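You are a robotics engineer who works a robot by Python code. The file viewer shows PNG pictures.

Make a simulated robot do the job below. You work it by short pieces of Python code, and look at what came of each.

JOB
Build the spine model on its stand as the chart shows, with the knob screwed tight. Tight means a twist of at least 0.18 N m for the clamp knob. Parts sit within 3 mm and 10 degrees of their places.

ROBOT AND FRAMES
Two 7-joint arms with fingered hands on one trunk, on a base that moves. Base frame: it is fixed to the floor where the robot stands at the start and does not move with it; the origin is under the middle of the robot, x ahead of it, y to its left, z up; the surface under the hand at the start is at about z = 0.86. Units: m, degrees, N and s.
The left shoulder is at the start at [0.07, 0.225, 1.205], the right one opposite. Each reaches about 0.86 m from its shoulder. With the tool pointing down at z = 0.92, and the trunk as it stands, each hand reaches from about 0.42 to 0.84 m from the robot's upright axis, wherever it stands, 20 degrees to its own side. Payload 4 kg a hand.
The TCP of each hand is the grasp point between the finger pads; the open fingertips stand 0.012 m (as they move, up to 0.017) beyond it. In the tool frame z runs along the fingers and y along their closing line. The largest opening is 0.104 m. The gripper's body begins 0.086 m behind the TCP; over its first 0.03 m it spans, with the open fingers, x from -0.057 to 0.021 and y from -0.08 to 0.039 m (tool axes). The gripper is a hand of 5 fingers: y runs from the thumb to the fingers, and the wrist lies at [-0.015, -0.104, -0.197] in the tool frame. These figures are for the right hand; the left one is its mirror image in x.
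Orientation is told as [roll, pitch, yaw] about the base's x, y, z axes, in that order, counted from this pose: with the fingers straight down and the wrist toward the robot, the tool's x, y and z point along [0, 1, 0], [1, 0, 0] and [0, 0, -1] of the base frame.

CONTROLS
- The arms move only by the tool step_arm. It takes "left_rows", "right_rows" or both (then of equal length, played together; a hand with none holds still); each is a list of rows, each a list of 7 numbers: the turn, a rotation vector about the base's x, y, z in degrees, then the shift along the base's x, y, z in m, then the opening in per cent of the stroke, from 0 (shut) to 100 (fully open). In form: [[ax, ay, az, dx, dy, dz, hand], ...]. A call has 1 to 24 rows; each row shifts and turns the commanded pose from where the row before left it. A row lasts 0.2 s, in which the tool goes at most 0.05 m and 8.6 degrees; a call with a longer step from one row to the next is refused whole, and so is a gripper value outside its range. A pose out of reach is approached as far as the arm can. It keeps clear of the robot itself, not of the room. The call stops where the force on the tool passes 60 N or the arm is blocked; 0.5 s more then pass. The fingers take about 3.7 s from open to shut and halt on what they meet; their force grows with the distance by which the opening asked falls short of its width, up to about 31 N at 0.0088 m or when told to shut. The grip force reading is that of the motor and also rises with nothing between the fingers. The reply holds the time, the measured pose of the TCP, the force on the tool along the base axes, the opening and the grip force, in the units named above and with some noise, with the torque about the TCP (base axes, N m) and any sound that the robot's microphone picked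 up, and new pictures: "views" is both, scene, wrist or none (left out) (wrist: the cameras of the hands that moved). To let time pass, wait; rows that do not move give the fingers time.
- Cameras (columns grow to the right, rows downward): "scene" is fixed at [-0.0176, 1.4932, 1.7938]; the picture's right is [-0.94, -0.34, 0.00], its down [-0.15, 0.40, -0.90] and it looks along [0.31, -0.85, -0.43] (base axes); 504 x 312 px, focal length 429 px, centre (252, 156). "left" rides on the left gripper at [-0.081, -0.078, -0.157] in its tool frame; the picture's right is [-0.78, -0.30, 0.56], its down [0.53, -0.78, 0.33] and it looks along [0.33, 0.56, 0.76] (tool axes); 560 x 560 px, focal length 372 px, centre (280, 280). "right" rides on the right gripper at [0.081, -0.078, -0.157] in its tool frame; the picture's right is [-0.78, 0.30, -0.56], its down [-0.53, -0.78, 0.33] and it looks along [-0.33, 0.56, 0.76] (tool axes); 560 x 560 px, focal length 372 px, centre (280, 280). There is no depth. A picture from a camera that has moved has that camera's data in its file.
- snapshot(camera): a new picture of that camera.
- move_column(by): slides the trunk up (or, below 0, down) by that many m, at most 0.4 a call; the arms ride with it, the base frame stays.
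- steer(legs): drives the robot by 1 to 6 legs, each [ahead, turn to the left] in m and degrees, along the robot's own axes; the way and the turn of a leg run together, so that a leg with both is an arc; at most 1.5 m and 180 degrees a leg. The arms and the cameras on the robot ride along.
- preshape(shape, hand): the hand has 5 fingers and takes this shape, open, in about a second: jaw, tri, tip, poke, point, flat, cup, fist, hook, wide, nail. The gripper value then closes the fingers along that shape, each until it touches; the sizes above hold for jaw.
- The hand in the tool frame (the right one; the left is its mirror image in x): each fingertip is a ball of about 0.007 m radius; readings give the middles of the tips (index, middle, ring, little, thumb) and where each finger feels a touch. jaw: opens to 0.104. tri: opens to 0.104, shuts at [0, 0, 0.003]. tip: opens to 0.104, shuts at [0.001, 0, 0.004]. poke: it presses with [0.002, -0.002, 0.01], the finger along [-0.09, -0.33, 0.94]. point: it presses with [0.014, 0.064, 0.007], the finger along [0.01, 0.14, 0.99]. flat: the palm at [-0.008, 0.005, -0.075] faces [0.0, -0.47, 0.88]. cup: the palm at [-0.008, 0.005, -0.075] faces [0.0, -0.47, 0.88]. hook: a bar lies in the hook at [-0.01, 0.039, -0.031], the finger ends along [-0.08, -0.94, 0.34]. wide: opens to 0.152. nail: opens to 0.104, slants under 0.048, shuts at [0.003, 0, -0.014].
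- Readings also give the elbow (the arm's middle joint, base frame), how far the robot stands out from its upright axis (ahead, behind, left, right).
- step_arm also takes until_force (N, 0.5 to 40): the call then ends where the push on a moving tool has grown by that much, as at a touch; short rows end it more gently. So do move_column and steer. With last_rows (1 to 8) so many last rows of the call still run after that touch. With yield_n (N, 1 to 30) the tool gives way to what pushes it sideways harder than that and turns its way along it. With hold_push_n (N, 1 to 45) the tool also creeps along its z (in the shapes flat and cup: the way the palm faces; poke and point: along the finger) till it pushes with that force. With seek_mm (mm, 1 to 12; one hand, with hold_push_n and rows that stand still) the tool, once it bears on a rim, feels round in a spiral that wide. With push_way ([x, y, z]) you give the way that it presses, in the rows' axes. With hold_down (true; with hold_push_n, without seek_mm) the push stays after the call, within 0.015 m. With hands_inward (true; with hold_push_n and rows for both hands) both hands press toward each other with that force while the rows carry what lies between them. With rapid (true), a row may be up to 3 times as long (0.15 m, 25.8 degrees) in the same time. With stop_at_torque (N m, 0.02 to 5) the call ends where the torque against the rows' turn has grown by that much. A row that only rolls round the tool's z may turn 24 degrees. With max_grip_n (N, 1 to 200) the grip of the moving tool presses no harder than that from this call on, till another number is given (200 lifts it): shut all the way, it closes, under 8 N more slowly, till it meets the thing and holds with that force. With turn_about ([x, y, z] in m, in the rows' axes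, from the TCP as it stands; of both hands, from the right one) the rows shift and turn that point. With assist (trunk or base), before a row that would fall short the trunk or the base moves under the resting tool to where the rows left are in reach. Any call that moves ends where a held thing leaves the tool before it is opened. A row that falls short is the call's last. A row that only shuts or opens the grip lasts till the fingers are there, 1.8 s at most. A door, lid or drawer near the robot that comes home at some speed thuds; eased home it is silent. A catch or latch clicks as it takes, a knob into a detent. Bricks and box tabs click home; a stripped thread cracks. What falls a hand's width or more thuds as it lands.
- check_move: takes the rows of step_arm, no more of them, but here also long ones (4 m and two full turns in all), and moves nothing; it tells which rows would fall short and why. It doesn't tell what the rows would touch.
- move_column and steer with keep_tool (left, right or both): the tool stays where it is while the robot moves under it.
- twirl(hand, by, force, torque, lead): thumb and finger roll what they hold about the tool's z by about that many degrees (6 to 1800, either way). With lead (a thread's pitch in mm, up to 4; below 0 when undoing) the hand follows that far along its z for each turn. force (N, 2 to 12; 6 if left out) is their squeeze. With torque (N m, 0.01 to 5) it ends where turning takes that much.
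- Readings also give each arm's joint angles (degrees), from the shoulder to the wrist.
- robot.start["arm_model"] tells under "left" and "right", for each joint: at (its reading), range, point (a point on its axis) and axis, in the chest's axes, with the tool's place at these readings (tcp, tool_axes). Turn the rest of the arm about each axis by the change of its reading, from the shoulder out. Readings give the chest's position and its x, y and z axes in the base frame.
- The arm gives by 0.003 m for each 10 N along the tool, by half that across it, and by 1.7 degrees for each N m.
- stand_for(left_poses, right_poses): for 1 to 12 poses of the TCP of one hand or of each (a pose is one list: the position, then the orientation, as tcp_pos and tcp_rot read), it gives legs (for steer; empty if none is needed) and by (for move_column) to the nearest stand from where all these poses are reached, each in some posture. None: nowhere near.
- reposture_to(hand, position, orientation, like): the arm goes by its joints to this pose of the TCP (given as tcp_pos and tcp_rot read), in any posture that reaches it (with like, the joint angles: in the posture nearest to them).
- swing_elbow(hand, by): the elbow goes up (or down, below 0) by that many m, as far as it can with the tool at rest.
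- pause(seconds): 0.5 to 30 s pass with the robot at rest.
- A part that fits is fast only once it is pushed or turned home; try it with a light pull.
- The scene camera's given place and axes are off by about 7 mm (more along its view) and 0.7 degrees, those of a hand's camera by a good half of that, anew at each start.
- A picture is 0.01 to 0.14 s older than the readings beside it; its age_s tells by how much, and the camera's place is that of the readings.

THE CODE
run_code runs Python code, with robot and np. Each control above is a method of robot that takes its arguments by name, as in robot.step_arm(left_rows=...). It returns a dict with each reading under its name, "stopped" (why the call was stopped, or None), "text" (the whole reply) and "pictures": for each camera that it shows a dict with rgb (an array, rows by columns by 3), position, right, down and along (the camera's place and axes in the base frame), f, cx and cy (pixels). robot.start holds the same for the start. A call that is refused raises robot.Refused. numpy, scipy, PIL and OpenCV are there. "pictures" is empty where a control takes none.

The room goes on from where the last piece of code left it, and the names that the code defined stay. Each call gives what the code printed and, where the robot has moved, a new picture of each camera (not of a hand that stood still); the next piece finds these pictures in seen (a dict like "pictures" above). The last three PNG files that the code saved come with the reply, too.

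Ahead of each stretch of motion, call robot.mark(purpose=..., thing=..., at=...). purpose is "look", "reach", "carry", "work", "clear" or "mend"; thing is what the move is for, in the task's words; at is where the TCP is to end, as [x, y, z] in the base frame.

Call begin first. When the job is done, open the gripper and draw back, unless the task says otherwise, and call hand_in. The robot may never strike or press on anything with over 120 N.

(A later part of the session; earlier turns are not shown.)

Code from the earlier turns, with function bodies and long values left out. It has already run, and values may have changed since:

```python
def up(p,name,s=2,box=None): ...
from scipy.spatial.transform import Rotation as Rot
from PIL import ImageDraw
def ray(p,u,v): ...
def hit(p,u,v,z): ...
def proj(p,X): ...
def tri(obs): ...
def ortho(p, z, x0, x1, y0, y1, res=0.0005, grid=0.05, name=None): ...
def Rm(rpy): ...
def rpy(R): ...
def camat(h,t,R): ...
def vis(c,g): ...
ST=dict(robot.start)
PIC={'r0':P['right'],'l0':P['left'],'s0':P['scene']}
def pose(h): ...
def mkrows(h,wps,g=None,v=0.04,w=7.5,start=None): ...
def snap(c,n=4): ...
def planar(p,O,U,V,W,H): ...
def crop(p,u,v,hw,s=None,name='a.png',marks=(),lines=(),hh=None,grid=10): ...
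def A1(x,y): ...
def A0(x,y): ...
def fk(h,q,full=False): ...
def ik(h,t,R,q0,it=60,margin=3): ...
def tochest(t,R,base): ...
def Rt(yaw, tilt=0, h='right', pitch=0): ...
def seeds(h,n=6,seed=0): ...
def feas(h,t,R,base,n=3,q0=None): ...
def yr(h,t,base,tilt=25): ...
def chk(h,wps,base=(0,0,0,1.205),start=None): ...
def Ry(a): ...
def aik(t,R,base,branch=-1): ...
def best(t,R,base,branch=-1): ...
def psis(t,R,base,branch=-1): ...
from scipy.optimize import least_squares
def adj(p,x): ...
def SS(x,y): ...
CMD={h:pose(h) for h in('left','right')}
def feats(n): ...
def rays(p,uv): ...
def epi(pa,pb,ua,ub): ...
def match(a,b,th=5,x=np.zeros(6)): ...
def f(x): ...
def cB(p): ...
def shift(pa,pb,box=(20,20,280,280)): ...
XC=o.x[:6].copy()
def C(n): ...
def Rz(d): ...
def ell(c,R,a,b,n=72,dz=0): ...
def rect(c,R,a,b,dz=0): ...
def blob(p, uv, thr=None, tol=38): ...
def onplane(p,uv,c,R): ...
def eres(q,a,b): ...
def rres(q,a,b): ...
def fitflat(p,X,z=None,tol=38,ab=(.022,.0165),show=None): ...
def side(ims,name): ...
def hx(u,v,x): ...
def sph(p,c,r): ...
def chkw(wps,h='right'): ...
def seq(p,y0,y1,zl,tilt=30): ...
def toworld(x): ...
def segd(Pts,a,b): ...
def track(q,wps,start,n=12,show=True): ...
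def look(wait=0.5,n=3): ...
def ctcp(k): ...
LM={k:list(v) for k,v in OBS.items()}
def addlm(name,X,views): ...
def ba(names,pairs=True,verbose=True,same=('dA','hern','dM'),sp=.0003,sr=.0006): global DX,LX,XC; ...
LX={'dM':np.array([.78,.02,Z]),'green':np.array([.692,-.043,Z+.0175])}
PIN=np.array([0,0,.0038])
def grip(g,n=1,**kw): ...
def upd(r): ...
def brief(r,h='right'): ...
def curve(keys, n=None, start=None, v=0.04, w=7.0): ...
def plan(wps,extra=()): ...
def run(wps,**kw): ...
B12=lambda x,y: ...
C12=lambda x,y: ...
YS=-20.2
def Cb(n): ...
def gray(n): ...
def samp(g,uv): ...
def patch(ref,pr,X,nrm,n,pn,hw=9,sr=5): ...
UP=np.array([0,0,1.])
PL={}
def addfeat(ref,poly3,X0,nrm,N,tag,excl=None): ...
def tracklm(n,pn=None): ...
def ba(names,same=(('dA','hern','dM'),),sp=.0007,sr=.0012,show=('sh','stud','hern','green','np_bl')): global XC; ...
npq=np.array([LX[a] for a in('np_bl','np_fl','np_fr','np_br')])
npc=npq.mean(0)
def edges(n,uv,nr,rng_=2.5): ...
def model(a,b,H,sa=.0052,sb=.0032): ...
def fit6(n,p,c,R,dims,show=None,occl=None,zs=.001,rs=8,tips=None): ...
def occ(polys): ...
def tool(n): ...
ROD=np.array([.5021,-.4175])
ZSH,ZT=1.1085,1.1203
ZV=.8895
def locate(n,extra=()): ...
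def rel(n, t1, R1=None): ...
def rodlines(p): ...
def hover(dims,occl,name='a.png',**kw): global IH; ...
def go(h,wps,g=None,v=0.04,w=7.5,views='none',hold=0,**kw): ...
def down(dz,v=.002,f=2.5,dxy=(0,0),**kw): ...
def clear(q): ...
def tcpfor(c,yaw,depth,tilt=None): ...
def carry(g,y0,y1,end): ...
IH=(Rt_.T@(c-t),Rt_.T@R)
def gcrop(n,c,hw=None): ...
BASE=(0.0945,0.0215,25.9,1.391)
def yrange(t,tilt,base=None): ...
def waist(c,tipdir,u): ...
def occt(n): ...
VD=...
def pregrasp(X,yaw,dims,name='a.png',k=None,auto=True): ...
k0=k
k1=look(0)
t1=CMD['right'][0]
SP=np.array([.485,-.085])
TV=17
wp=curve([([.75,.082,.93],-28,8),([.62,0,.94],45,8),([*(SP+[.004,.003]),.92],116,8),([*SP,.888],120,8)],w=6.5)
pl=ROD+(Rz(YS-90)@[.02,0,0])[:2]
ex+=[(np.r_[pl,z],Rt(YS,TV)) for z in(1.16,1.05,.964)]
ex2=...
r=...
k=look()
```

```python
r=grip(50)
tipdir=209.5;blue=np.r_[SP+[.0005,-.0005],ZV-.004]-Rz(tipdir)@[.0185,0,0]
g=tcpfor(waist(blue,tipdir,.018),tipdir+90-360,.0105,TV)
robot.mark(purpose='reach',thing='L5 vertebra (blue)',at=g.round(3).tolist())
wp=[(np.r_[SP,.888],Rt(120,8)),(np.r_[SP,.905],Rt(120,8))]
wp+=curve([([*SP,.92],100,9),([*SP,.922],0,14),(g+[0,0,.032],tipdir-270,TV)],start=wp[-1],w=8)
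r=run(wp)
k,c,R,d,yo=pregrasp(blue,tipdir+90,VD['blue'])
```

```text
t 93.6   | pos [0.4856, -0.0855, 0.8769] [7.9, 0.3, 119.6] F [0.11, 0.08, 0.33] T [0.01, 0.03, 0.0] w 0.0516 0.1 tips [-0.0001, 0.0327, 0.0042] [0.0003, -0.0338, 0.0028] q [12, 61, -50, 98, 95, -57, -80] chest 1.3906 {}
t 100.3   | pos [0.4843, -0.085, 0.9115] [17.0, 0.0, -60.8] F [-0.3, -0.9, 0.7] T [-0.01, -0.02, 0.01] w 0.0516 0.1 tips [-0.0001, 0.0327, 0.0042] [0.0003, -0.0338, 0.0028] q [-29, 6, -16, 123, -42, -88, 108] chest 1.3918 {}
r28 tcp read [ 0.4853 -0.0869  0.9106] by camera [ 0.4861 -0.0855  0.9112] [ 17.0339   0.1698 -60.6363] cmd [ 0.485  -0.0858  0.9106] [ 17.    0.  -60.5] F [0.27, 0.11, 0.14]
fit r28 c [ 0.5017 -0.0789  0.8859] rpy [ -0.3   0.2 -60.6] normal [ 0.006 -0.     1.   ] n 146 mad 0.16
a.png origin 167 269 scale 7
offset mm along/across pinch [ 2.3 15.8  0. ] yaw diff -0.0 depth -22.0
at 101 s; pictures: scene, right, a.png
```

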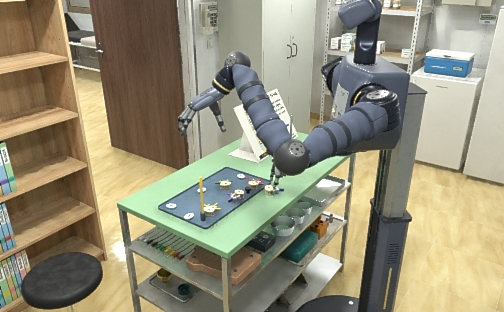

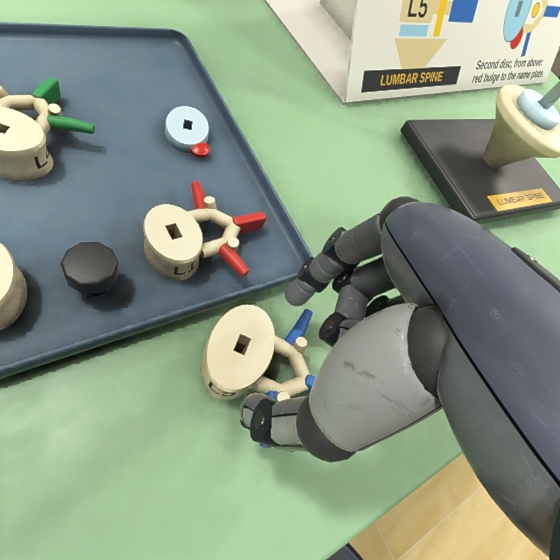

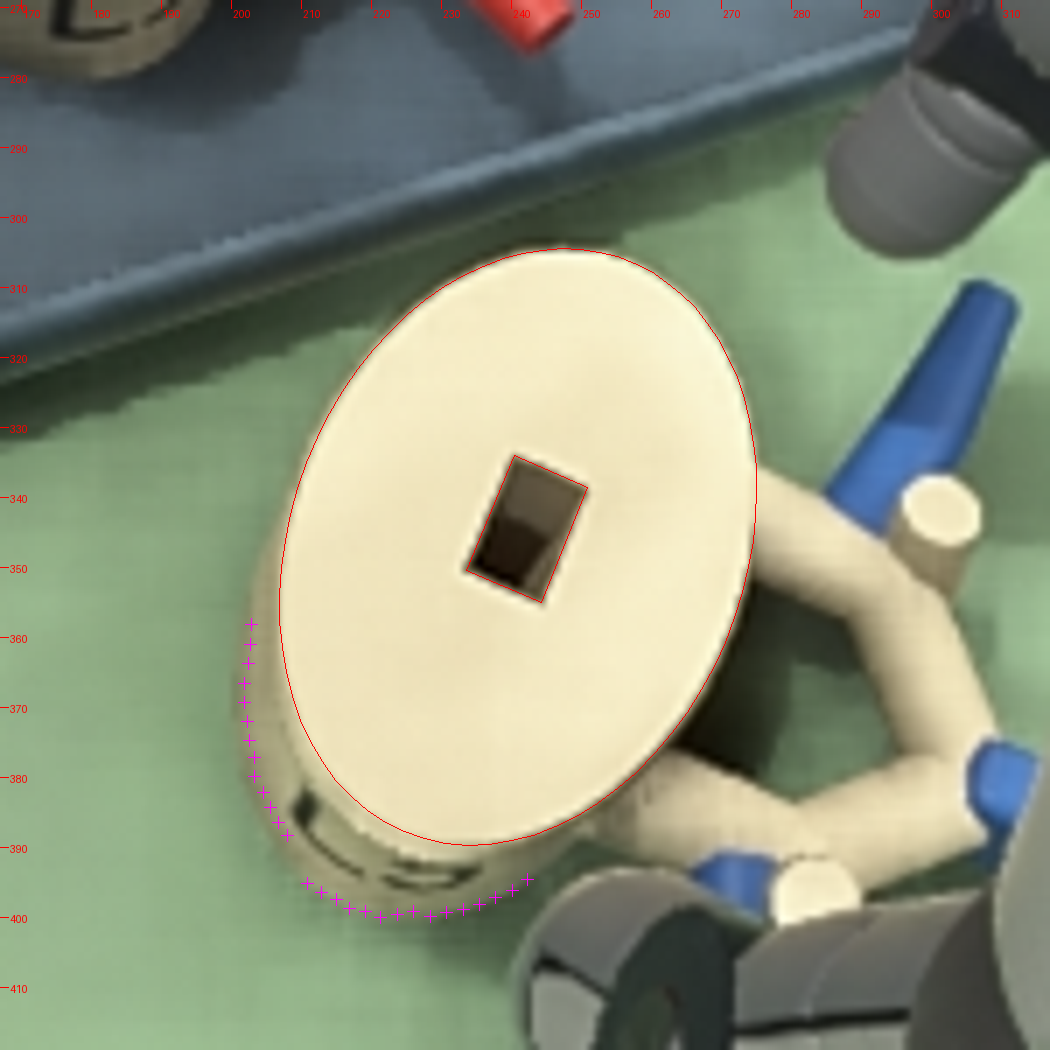

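```python
def vgrasp(name,k,c,d,yo,ztop,u=.0177,depth=.0105):
    global IH,KG,IH0
    t,R=tool(k);y=rpy(R)[2];sh=d-Rz(y)@[-.0012,u,0];t0,Rc=CMD['right'];dy=(yo-y+90)%180-90
    R1=Rz(dy)@Rc;g=np.r_[t0[:2]+sh[:2],ztop-depth-(R1@PIN)[2]]
    r=go('right',[(g+[0,0,.022],R1,None,.01),(g,None,None,.006)],until_force=3)
    k,c,R,d,yo=pregrasp(np.r_[c[:2],ztop],yo,VD[name],None)
    off=Rz(y).T@d
    if r['stopped'] or abs(off[1]-u)>.002 or abs(off[0])>.004:print('not closing');return False
    r=grip(0,2,max_grip_n=5)
    k1=look(0);k1,c,R,d,yo=pregrasp(np.r_[c[:2],ztop],yo,VD[name],None,k=k1)
    t,Rt_=tool(k1);IH=IH0=(Rt_.T@(c-t),Rt_.T@R);KG=k1;return True
def liftcheck(dims,h=.012,name='a.png'):
    global IH
    r=go('right',[(CMD['right'][0]+[0,0,h],None,None,.004)])
    k=look();DX[k]=np.zeros(6);brief(ST);t,Rt_=tool(k)
    c,R=fit6(k,Cb(k),t+Rt_@IH[0],Rt_@IH[1],dims,occl=occt(k));IH=(Rt_.T@(c-t),Rt_.T@R);print('IH',IH[0],IH0[0])
    side([crop(PIC[n],260,335,80,4,None,grid=20) for n in(KG,k)],name)
if vgrasp('blue',k,c,d,yo,ZV-.004):
    robot.mark(purpose='carry',thing='L5 vertebra (blue)',at=[0.496,-0.435,0.964])
    liftcheck(VD['blue'])
```

```text
t 102.6   | pos [0.4855, -0.0904, 0.8784] [17.0, 0.1, -60.6] F [0.9, 0.4, -0.5] T [0.01, 0.01, -0.07] w 0.0516 0.1 tips [-0.0001, 0.0327, 0.0042] [0.0003, -0.0338, 0.0028] q [-27, 13, -20, 118, -38, -88, 117] chest 1.3916 {}
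r29 tcp read [ 0.4856 -0.0905  0.8785] by camera [ 0.4859 -0.089   0.88  ] [ 17.076    0.1276 -60.5906] cmd [ 0.485  -0.0897  0.8786] [ 17.      0.    -60.507] F [-0.29, -0.07, -0.48]
fit r29 c [ 0.5013 -0.0783  0.8865] rpy [ -0.1   0.3 -60.6] normal [ 0.004 -0.004  1.   ] n 147 mad 0.15
offset mm along/across pinch [-1.4 17.6  0. ] yaw diff 0.0 depth 9.8
t 104.8   | pos [0.4856, -0.0905, 0.8785] [17.0, 0.2, -60.6] F [-0.08, 0.1, -0.02] T [0.0, 0.01, 0.02] w 0.0285 5.1 tips [0.0003, 0.0208, 0.0046] [0.0003, -0.0251, 0.0028] q [-27, 13, -20, 118, -38, -88, 117] chest 1.3916 {'right_touch': [[-0.0004, 0.0152, 0.0036], None, None, None, [0.0008, -0.0197, 0.004]]}
r30 tcp read [ 0.4856 -0.0905  0.8785] by camera [ 0.486  -0.089   0.8801] [ 17.0808   0.1294 -60.5826] cmd [ 0.485  -0.0897  0.8786] [ 17.      0.    -60.507] F [-0.08, 0.1, -0.02]
fit r30 c [ 0.5013 -0.0786  0.8866] rpy [ -0.2   0.2 -59.5] normal [ 0.005 -0.001  1.   ] n 130 mad 0.2
offset mm along/across pinch [-1.1 17.4  0. ] yaw diff 1.1 depth 9.8
t 105.8   | pos [0.4837, -0.09, 0.8909] [17.0, 0.2, -60.6] F [-0.6, -0.8, 0.3] T [-0.05, 0.02, 0.01] w 0.028 4.8 tips [0.0003, 0.0208, 0.0046] [0.0003, -0.0251, 0.0028] q [-27, 13, -20, 120, -38, -89, 116] chest 1.3916 {'right_touch': [[0.0001, 0.0158, 0.0051], None, None, None, [0.0008, -0.0199, 0.0041]]}
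r31 tcp read [ 0.4836 -0.0901  0.8907] by camera [ 0.4848 -0.0906  0.8923] [ 16.9604   0.1107 -60.5519] cmd [ 0.485  -0.0897  0.8906] [ 17.      0.    -60.507] F [-0.01, -0.02, -0.16]
t 106.3   | pos [0.4836, -0.0901, 0.8907] [16.9, 0.2, -60.5] F [-0.01, -0.02, -0.16] T [-0.01, 0.02, 0.02] w 0.028 5.3 tips [0.0003, 0.0208, 0.0046] [0.0003, -0.0251, 0.0028] q [-27, 13, -20, 120, -38, -89, 116] chest 1.3916 {'right_touch': [[-0.0001, 0.0156, 0.0058], None, None, None, [0.0001, -0.0202, 0.0037]]}
fit r31 c [ 0.5001 -0.0794  0.8991] rpy [ -1.7   1.4 -59.7] normal [ 0.038 -0.005  0.999] n 127 mad 0.15
IH [ 0.02   -0.0022 -0.0011] [ 0.0195 -0.0015 -0.0008]
at 106 s; pictures: scene, right, a.png
```

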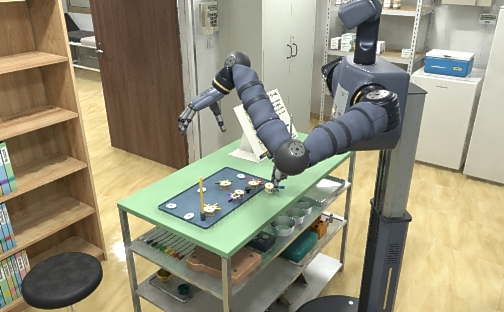

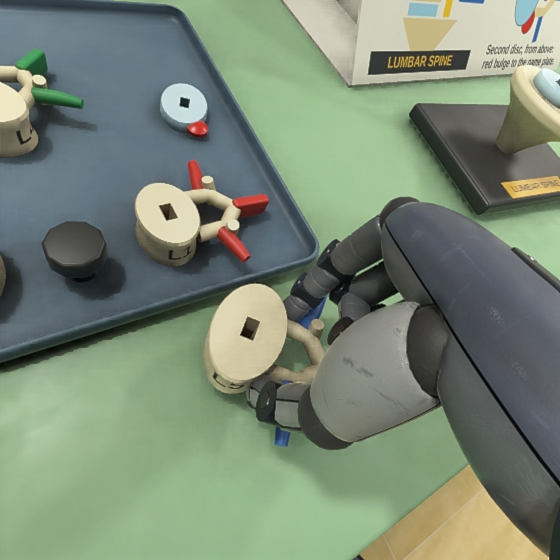

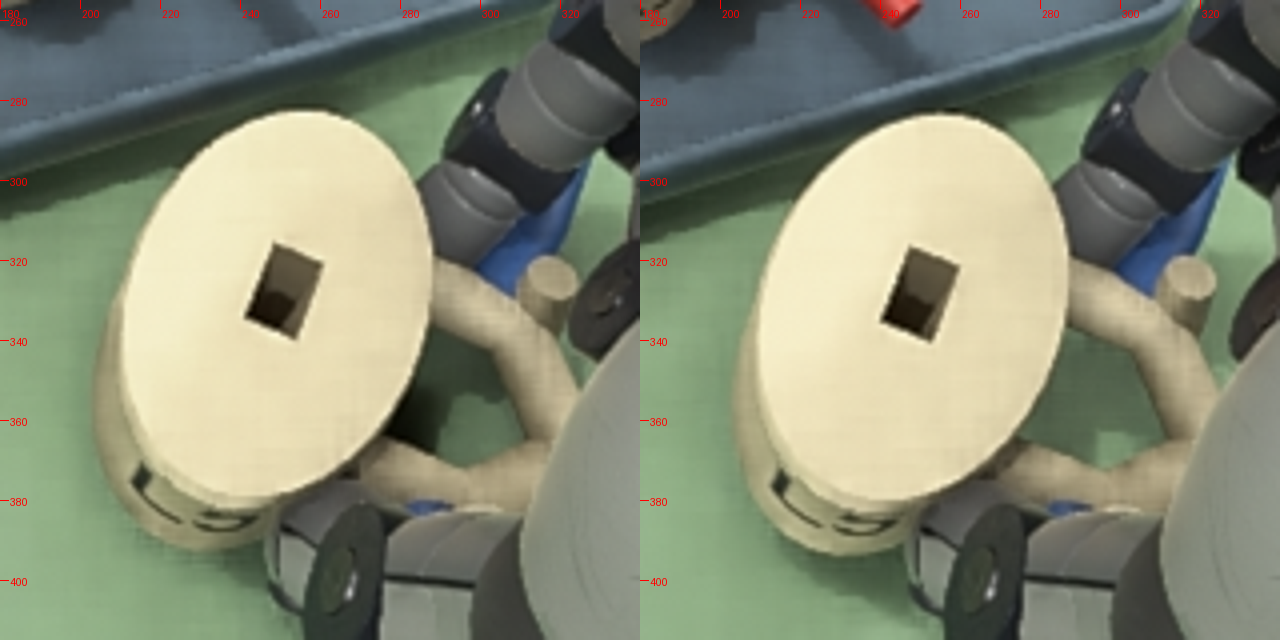

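```python
def target(zbot,dims,yaw,ih=None):
    ih=ih or IH;R=Rz(yaw)@ih[1].T;return np.r_[ROD,zbot+dims[2]]-R@ih[0],R
tg,Rg=target(ZT+.012,VD['blue'],YS,(IH[0],IH0[1]));e=rpy(Rg);print(tg,e)
t0=CMD['right'][0]
wp=curve([(t0+[.012,-.01,.05],-57,TV),([.60,-.21,1.05],-25,TV),([.595,-.36,1.145],-14,TV),(tg+[.043,.005,0],e[2],e[0],e[1])])
plan(wp,[(tg,Rg),(tg-[0,0,.185],Rg)])
r=run(wp);k=look();locate(k)
crop(PIC[k],215,400,110,5,'a.png',lines=rodlines(Cb(k)))
```

```text
[ 0.4974 -0.4358  1.1494] [ 17.2845  -0.0831 -21.2895]
rows 15 ok True end [-52.  16.  58. 107.  66. -47.   1.] margin [ 1. 37. 65.  7. 86. 21. 58.] {'rod': 0.059, 'chart': 0.248, 'nerve': 0.351, 'cam': 0.054, 'h_rod': 0.01, 'h_chart': 0.118, 'h_nerve': 0.336}
every row is in reach
t 110.0   | pos [0.543, -0.4305, 1.1471] [17.1, 0.1, -21.5] F [-0.1, 0.3, -1.3] T [-0.02, -0.04, -0.02] w 0.0305 5.3 tips [0.0003, 0.0208, 0.0046] [0.0003, -0.0251, 0.0028] q [-48, 28, 80, 120, 68, -77, 19] chest 1.3901 {'right_touch': [[0.0, 0.0164, 0.0043], None, None, None, [0.0011, -0.0202, 0.0038]]}
r32 tcp read [ 0.5435 -0.4306  1.1469] by camera [ 0.5422 -0.4298  1.1481] [ 17.0882   0.272  -21.5392] cmd [ 0.5404 -0.4308  1.1494] [ 17.2845  -0.0831 -21.2895] F [-0.74, -0.27, -0.4]
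locate r32 30 dx [ 0.4 -0.6  0.5  0.9  0.8 -0. ] mad 0.08 tool [ 0.5431 -0.4304  1.1481] [ 17.07   0.21 -21.54]
a.png origin 105 290 scale 5
at 111 s; pictures: scene, right, a.png
```

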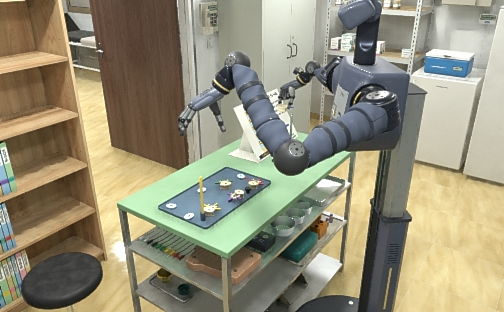

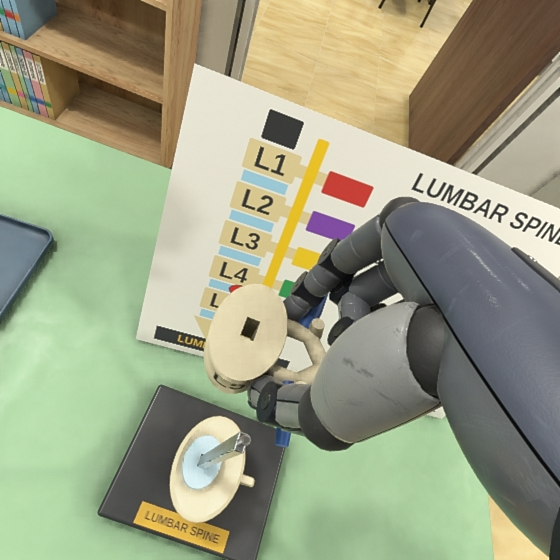

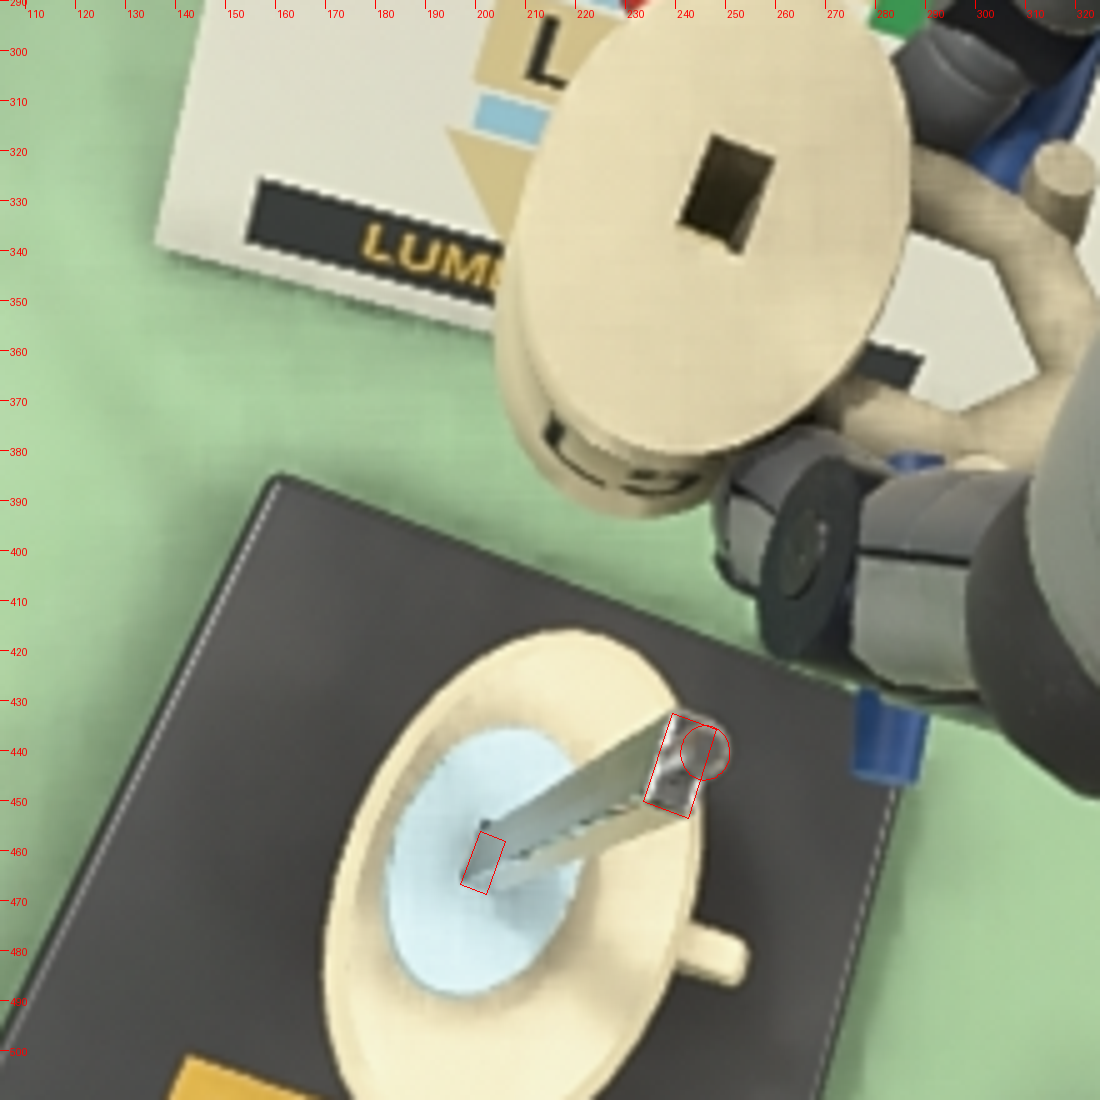

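```python
LM['stud'].append((k,246.0,440.5));LM['sh'].append((k,241.0,443.0))
for i,uv in enumerate([(160.5,385.5),(99,513)]):
    nm='sr32_%d'%i;PL[nm]=(k,UP,np.array(uv,float));LM[nm]=[(k,*uv)];LX[nm]=hit(Cb(k),*uv,.8795)
addfeat(k,npc+(npq-npc)*1.15,npc,UP,8,'n',[(np.r_[ROD+[-.003,-.01],.941],np.r_[ROD+[-.003,-.01],.942],122)])
def geom(p,c,R,dims,occl):
    Pt,Tn,K=model(*dims)
    X=c+Pt@R.T;uv=proj(p,X);tn=proj(p,X+1e-4*Tn@R.T)-uv;tn/=np.linalg.norm(tn,axis=1,keepdims=True);nr=np.stack([tn[:,1],-tn[:,0]],1)
    v=(p['position']-X)@R;outn=np.stack([Tn[:,1],-Tn[:,0]],1);fc=(v[:,:2]*outn).sum(1)/v[:,2]*dims[2];top=Pt[:,:2]+v[:,:2]/v[:,2:]*dims[2]
    vis=(K==0)|(K==2)|((K==1)&(fc>.0018))|((K==3)&(fc<-.0012)&(abs(top[:,0])<.0046)&(abs(top[:,1])<.0026))
    vis&=~((K==0)&(fc>-.0002)&(fc<.0018));vis&=occl[uv[:,1].astype(int).clip(0,559),uv[:,0].astype(int).clip(0,559)]==0
    return Pt,uv,nr,vis,K
def diffit(n,dims):
    # pose in the hand, relative to the picture taken while the part still lay level
    global IH
    ct=adj(camat('right',np.zeros(3),np.eye(3)),XC);c0,R0_=IH0
    Pt,uv,nr,vis,K=geom(ct,c0,R0_,dims,occt(KG));bias,ok0=edges(KG,uv,nr,1.6);ok0&=vis
    ps=lambda x:(c0+R0_@x[:3],R0_@Rot.from_rotvec(x[3:]).as_matrix())
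    x=np.r_[R0_.T@(IH[0]-c0),Rot.from_matrix(R0_.T@IH[1]).as_rotvec()*.5]
    for it,rg in enumerate((3,2,1.2,1.0)):
        _,uv,nr,vis,_=geom(ct,*ps(x),dims,occt(n));uv=uv+bias[:,None]*nr;off,ok=edges(n,uv,nr,rg);ok&=ok0&vis;tg=uv+(off-bias)[:,None]*nr
        def f(x):
            c,R=ps(x);e=((proj(ct,c+Pt[ok]@R.T)-tg[ok])*nr[ok]).sum(1)/(.5 if it<2 else .25)
            return np.r_[np.sign(e)*np.sqrt(np.log1p(e*e)),x[:2]/.003,x[2]/.0004,np.degrees(x[3:])/2]
        x=least_squares(f,x,x_scale=[.001]*3+[.02]*3).x
    IH=ps(x);print('in-hand change mm',(x[:3]*1000).round(1),'deg',np.degrees(x[3:]).round(1),'n',ok.sum(),'bottom pts',(ok&(K%2==1)).sum())
    t,R=tool(n);return t+R@IH[0],R@IH[1]
def hover(dims,name='a.png',k=None):
    if k is None:k=look();locate(k)
    c,R=diffit(k,dims);bot=c+R@[0,0,-dims[2]];e=bot-np.r_[ROD,ZT];eu=Rot.from_matrix(Rz(-YS)@R).as_euler('xyz',degrees=True)
    print('bottom-stud mm',(e*1000).round(1),'in stand axes',(Rz(YS).T@e*1000).round(1),'top',(Rz(YS).T@(c-np.r_[ROD,ZT])*1000).round(1),'rpy to stand',eu.round(1),'top z',c[2].round(4))
    uv=proj(Cb(k),c)
    side([crop(PIC[k],*uv,22,15,None,lines=rodlines(Cb(k))[:1]),crop(PIC[k],uv[0]-10,uv[1]+30,110,3,None,lines=rodlines(Cb(k))[2:]+[proj(Cb(k),ell(c,R,*dims[:2]))],grid=20)],name)
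    return k,c,R,e
k,c,R,e=hover(VD['blue'],k=k)
Rmid=IH0[1]@Rot.from_rotvec(Rot.from_matrix(IH0[1].T@IH[1]).as_rotvec()*[.7,.7,1]).as_matrix()
tg,Rg=target(ZT+.004,VD['blue'],YS,(IH[0],Rmid));Rc=Rg@tool(k)[1].T@CMD['right'][1];print(tg,rpy(Rg))
r=go('right',[(tg+[.008,.001,.005],Rc,None,.018),(tg,None,None,.005)])
k,c,R,e=hover(VD['blue'])
```

```text
in-hand change mm [-0.9  0.3  0.3] deg [-1.  -0.2 -0.2] n 116 bottom pts 19
bottom-stud mm [45.5  4.9 10.6] in stand axes [41.  20.3 10.6] top [41.1 20.8 34.6] rpy to stand [-1.2  0.1 -0.4] top z 1.1549
[ 0.4976 -0.4357  1.1413] [ 17.9636   0.0726 -21.1251]
t 111.8   | pos [0.4994, -0.4358, 1.1402] [18.2, 0.3, -21.0] F [0.1, -0.8, -1.7] T [-0.02, -0.02, 0.04] w 0.0299 4.8 tips [0.0003, 0.0208, 0.0046] [0.0016, -0.025, 0.0029] q [-50, 21, 84, 122, 73, -78, 12] chest 1.3901 {'right_touch': [[0.0002, 0.0161, 0.0044], None, None, None, [0.0007, -0.02, 0.0039]]}
r33 tcp read [ 0.4996 -0.4358  1.14  ] by camera [ 0.4989 -0.4353  1.1408] [ 18.335    0.3412 -21.0516] cmd [ 0.4976 -0.4357  1.1413] [ 18.181   -0.2235 -20.8742] F [-0.1, -0.23, 0.01]
locate r33 56 dx [ 0.7 -0.1  0.1 -1.1  2.  -1.4] mad 0.08 tool [ 0.4987 -0.4364  1.141 ] [ 18.18   0.36 -21.06]
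in-hand change mm [-0.2  0.8  0.5] deg [-0.3  0.  -2.1] n 111 bottom pts 17
bottom-stud mm [ 1.9 -0.2  4.1] in stand axes [1.8 0.5 4.1] top [ 2.   0.2 28.1] rpy to stand [ 0.6  0.5 -1.8] top z 1.1484
at 112 s; pictures: scene, right, a.png
```

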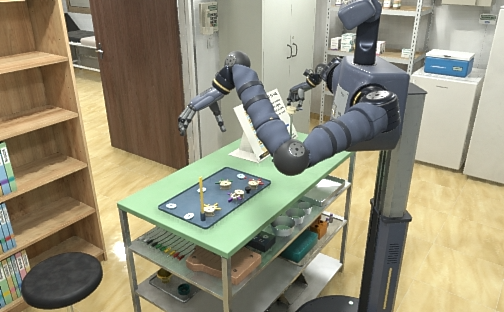

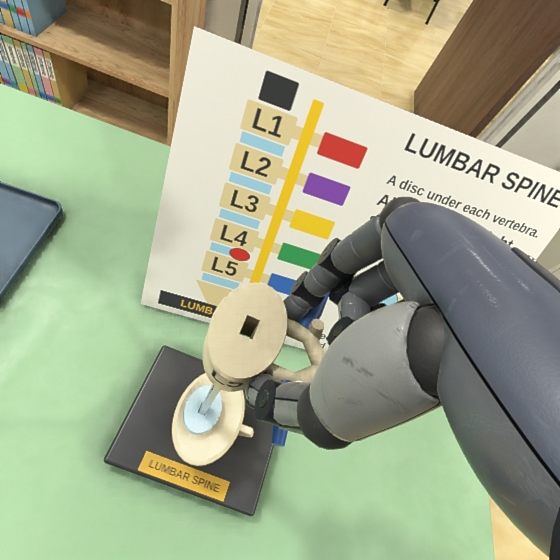

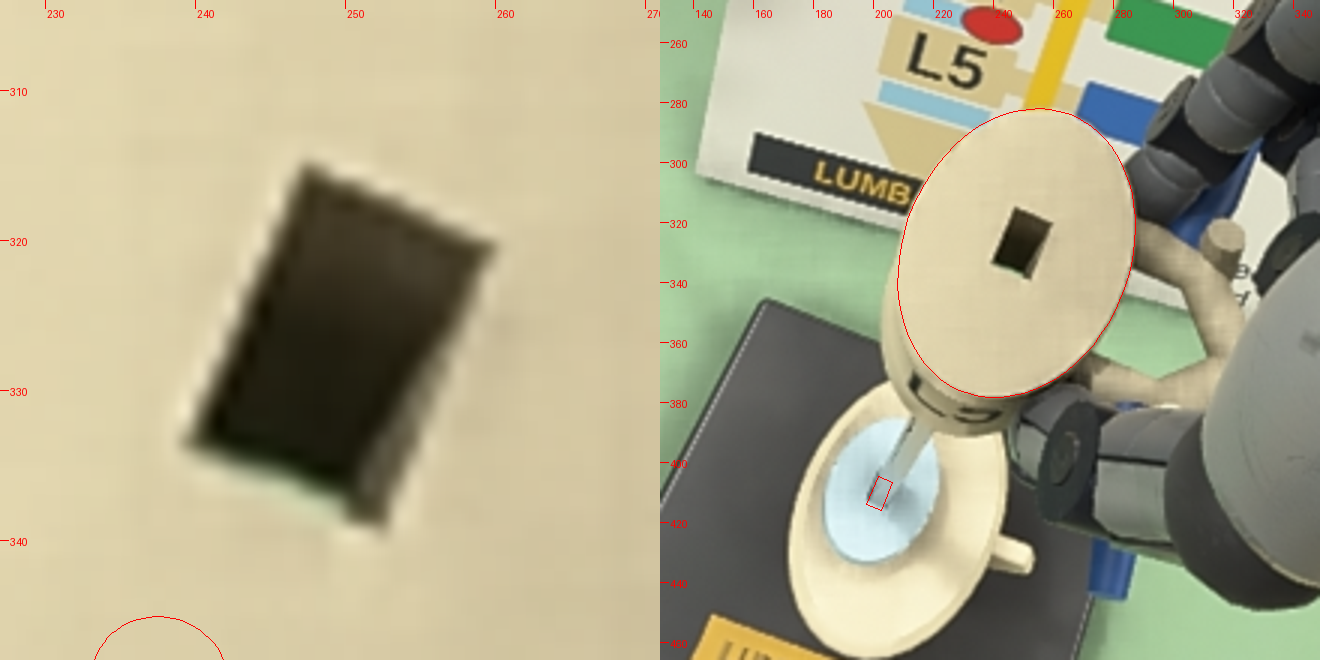

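```python
def enter(e,dz,first=.002,v=.002,f=2.5,dyaw=0):
    t0,Rc=CMD['right'];s=np.r_[-e[:2],0];R1=Rz(dyaw)@Rc;s=s+Rc@IH[0]-R1@IH[0]
    return go('right',[(t0+s-[0,0,first],R1,None,.003),(t0+s-[0,0,dz],None,None,v)],until_force=f)
r=enter(e,.011,dyaw=1)
k,c,R,e=hover(VD['blue'])
```

```text
t 113.7   | pos [0.4974, -0.4366, 1.13] [18.2, 0.3, -20.1] F [-0.3, 0.3, -0.6] T [-0.03, 0.02, 0.01] w 0.0296 5.1 tips [0.0003, 0.0208, 0.0046] [0.0016, -0.025, 0.0029] q [-50, 20, 83, 121, 73, -77, 10] chest 1.3901 {'right_touch': [[-0.0001, 0.0157, 0.0034], None, None, None, [0.0009, -0.0206, 0.0039]]}
r34 tcp read [ 0.4973 -0.4366  1.13  ] by camera [ 0.4966 -0.436   1.1312] [ 18.2404   0.3426 -20.017 ] cmd [ 0.4961 -0.4356  1.1303] [ 18.181   -0.2235 -19.8742] F [-0.14, -0.05, -0.41]
locate r34 56 dx [ 0.  -0.7  0.1 -0.5  1.3 -0.1] mad 0.08 tool [ 0.4972 -0.4362  1.1315] [ 18.17   0.34 -20.06]
in-hand change mm [-0.4  0.7  0.1] deg [-0.4 -0.3 -1.6] n 109 bottom pts 19
bottom-stud mm [-0.1  0.  -5.9] in stand axes [-0.1 -0.  -5.9] top [-0.1 -0.2 18.1] rpy to stand [ 0.5  0.1 -0.4] top z 1.1384
at 114 s; pictures: scene, right, a.png
```

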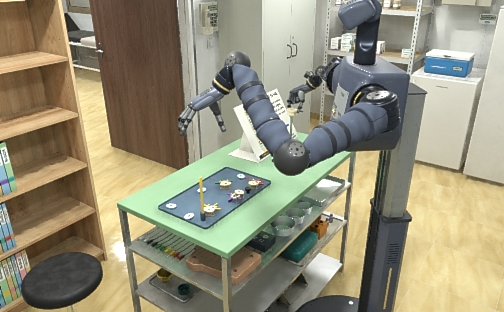

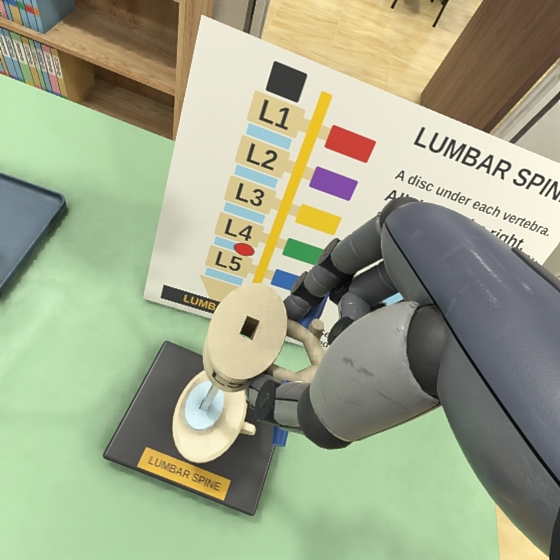

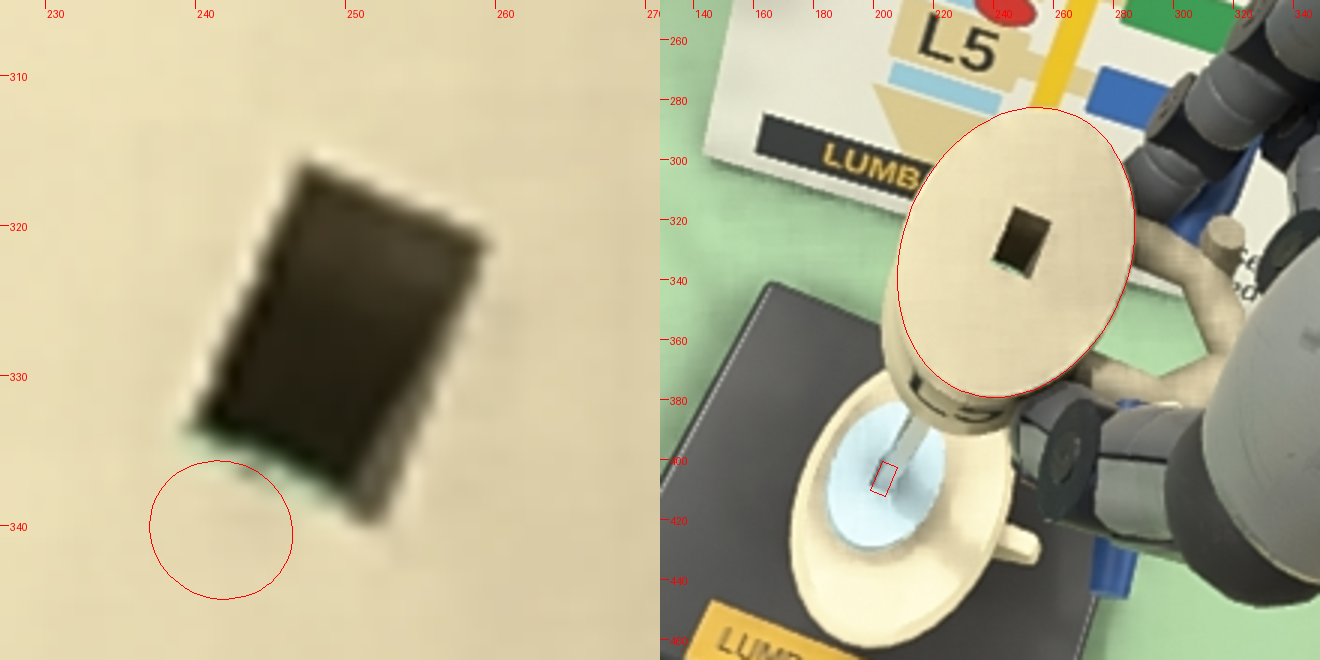

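```python
t0=CMD['right'][0]
r=go('right',[(t0-[0,0,.012],None,None,.002),(t0-[0,0,.036],None,None,.004)],until_force=2.8)
k,c,R,e=hover(VD['blue'])
```

```text
t 117.0   | pos [0.4975, -0.436, 1.0945] [18.2, 0.4, -20.1] F [1.3, -0.3, -0.1] T [-0.03, -0.02, 0.02] w 0.0309 5.0 tips [0.0003, 0.0208, 0.0046] [0.0008, -0.0234, 0.0034] q [-48, 17, 78, 119, 70, -73, 6] chest 1.3901 {'right_touch': [[-0.0003, 0.0175, 0.0036], None, None, None, [0.0014, -0.0194, 0.0032]]}
r35 tcp read [ 0.4977 -0.436   1.0941] by camera [ 0.497  -0.4364  1.0936] [ 18.1313   0.318  -20.104 ] cmd [ 0.4961 -0.4356  1.0943] [ 18.181   -0.2235 -19.8742] F [-0.09, 0.33, -0.13]
locate r35 58 dx [ 0.1 -0.5 -1.4 -0.6 -0.4 -0.4] mad 0.08 tool [ 0.4967 -0.436   1.095 ] [ 18.13   0.36 -20.09]
in-hand change mm [ 0.3  0.6 -0.3] deg [ 0.7 -0.3 -1.6] n 110 bottom pts 18
bottom-stud mm [  0.1   0.3 -42.8] in stand axes [  0.    0.3 -42.8] top [  0.1  -0.3 -18.8] rpy to stand [ 1.5  0.1 -0.4] top z 1.1015
at 117 s; pictures: scene, right, a.png
```

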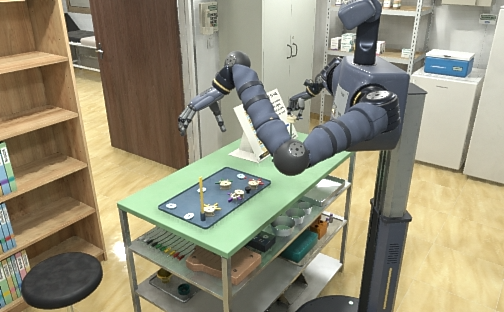

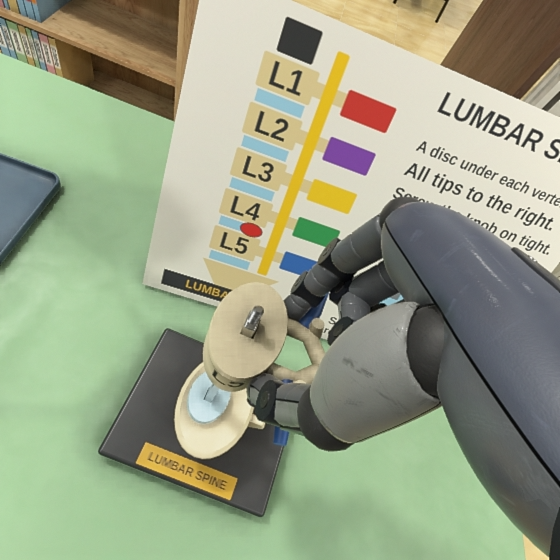

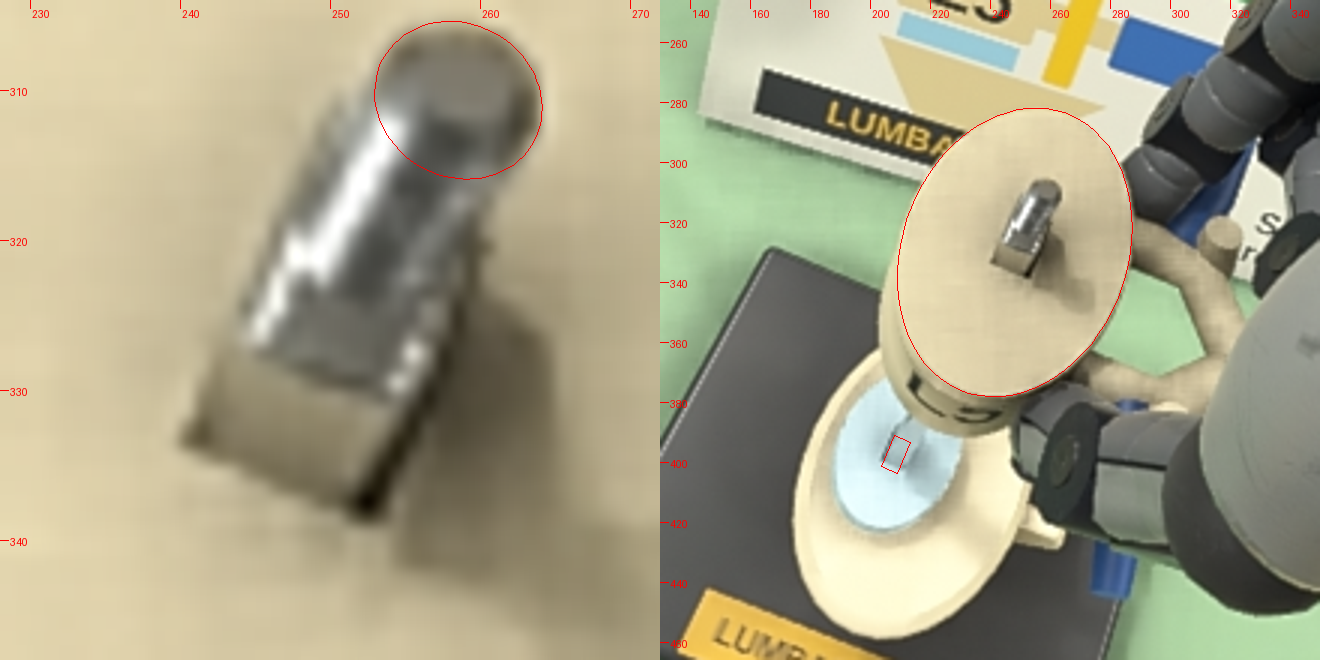

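```python
LM['stud'].append((k,258.7,309.9))
def slide(c,ztop,f=3.2):
    t0=CMD['right'][0];dz=c[2]-ztop
    return go('right',[(t0-[0,0,dz-.004],None,None,.009),(t0-[0,0,dz+.004],None,None,.0015)],until_force=f)
r=slide(c,.971)
k,c,R,e=hover(VD['blue']);brief(ST)
```

```text
t 124.2 STOP: stopped in row 20 (right hand): the force on the tool changed by as much as was asked; the commanded pose now  | pos [0.496, -0.4356, 0.9648] [18.2, 0.4, -20.0] F [0.0, 0.0, 0.6] T [0.03, 0.0, 0.03] w 0.0318 4.5 tips [0.0003, 0.0208, 0.0046] [0.0002, -0.0238, 0.0036] q [-41, 11, 66, 106, 64, -60, -8] chest 1.3901 {'right_touch': [[-0.0004, 0.0175, 0.0041], None, None, None, [0.0011, -0.0192, 0.0033]], 'stopped in row 20 (right hand)': "the force on the tool changed by as much as was asked; the commanded pose now lies on the row's line, as far along as the tool got"}
r36 tcp read [ 0.4959 -0.4355  0.9648] by camera [ 0.4954 -0.4349  0.9676] [ 18.2296   0.345  -20.0101] cmd [ 0.4961 -0.4356  0.9648] [ 18.181   -0.2235 -19.8742] F [-0.31, -0.12, 0.14]
locate r36 47 dx [-0.2 -0.2  1.7 -0.8  0.4  0.8] mad 0.11 tool [ 0.4963 -0.4352  0.9662] [ 18.22   0.38 -20.07]
in-hand change mm [0.5 0.5 0.2] deg [-2.3 -0.1 -0.4] n 95 bottom pts 18
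bottom-stud mm [  -0.6   -0.2 -171.1] in stand axes [  -0.5   -0.4 -171.1] top [  -0.3    0.2 -147.1] rpy to stand [-1.4  0.4  0.8] top z 0.9732
t 124.7   | pos [0.4959, -0.4355, 0.9648] [18.2, 0.4, -20.1] F [-0.31, -0.12, 0.14] T [0.0, -0.02, 0.01] w 0.0318 5.2 tips [0.0003, 0.0208, 0.0046] [0.0002, -0.0238, 0.0036] q [-41, 11, 66, 106, 64, -60, -8] chest 1.3901 {'right_touch': [[0.0004, 0.0171, 0.0043], None, None, None, [0.0007, -0.0193, 0.0025]]}
at 125 s; pictures: scene, right, a.png
```

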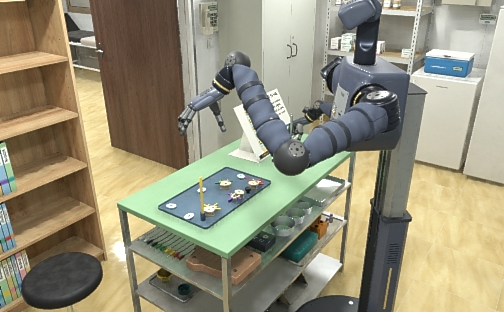

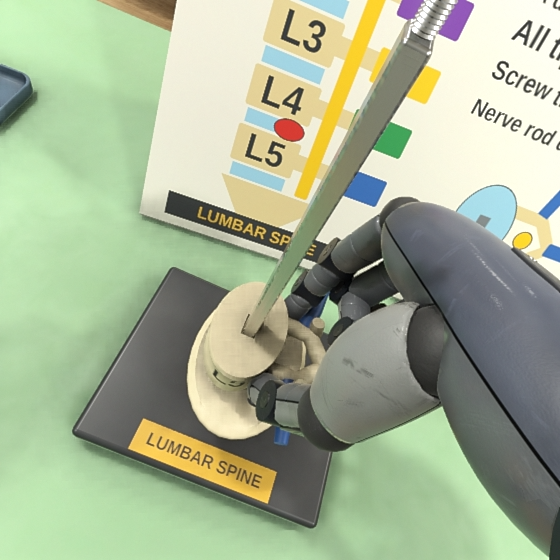

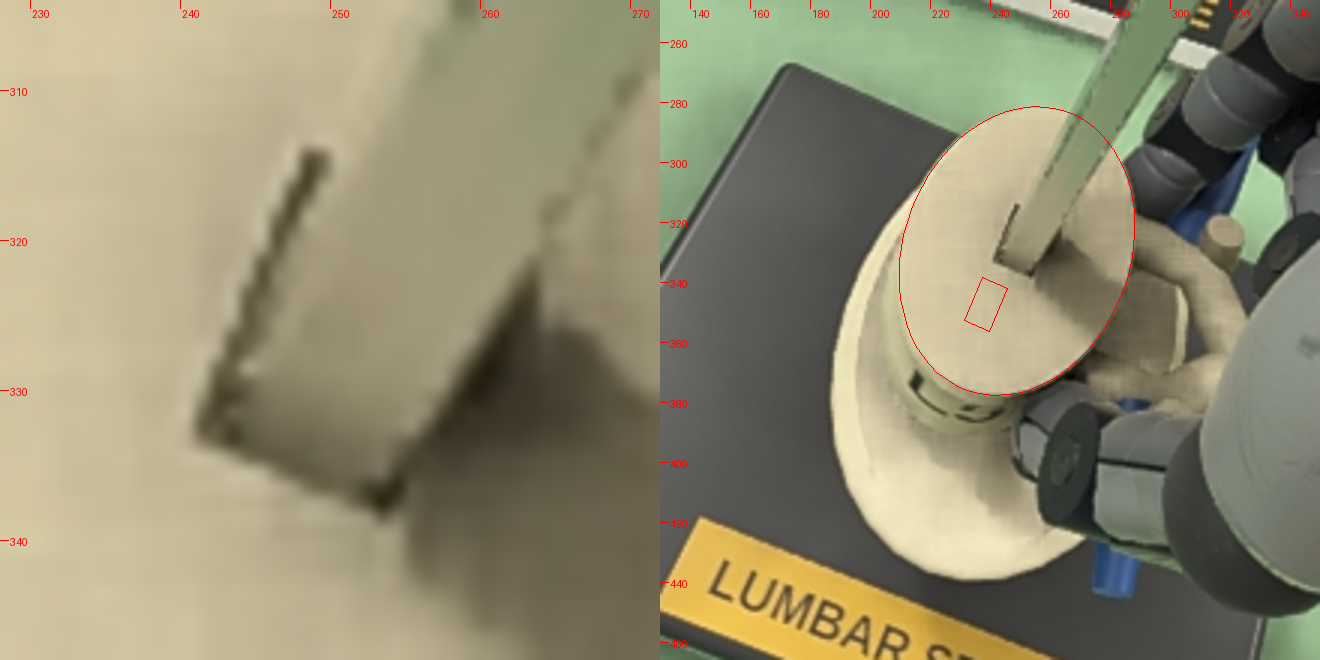

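```python
robot.mark(purpose='clear',thing='L5 vertebra (blue)',at=[0.495,-0.45,1.14])
r=grip(50)
a=ortho(Cb('r8'),.8745,.62,.80,-.24,-.12,.00018,grid=.01);b=ortho(Cb('r11'),.8745,.62,.80,-.24,-.12,.00018,grid=.01)
for im in(a,b):
    D=ImageDraw.Draw(im);x,y=(-.12+.2008)/.00018,(.8-.7796)/.00018;D.ellipse([x-5,y-5,x+5,y+5],fill=(255,255,0))
side([a,b],'a.png')
```

```text
t 126.2   | pos [0.496, -0.4355, 0.9645] [18.2, 0.4, -20.1] F [0.0, -0.16, 0.46] T [-0.02, -0.02, -0.02] w 0.0514 0.1 tips [0.0008, 0.033, 0.004] [-0.0007, -0.0345, 0.0028] q [-41, 11, 66, 106, 64, -60, -8] chest 1.3901 {}
at 126 s; pictures: scene, right, a.png
```

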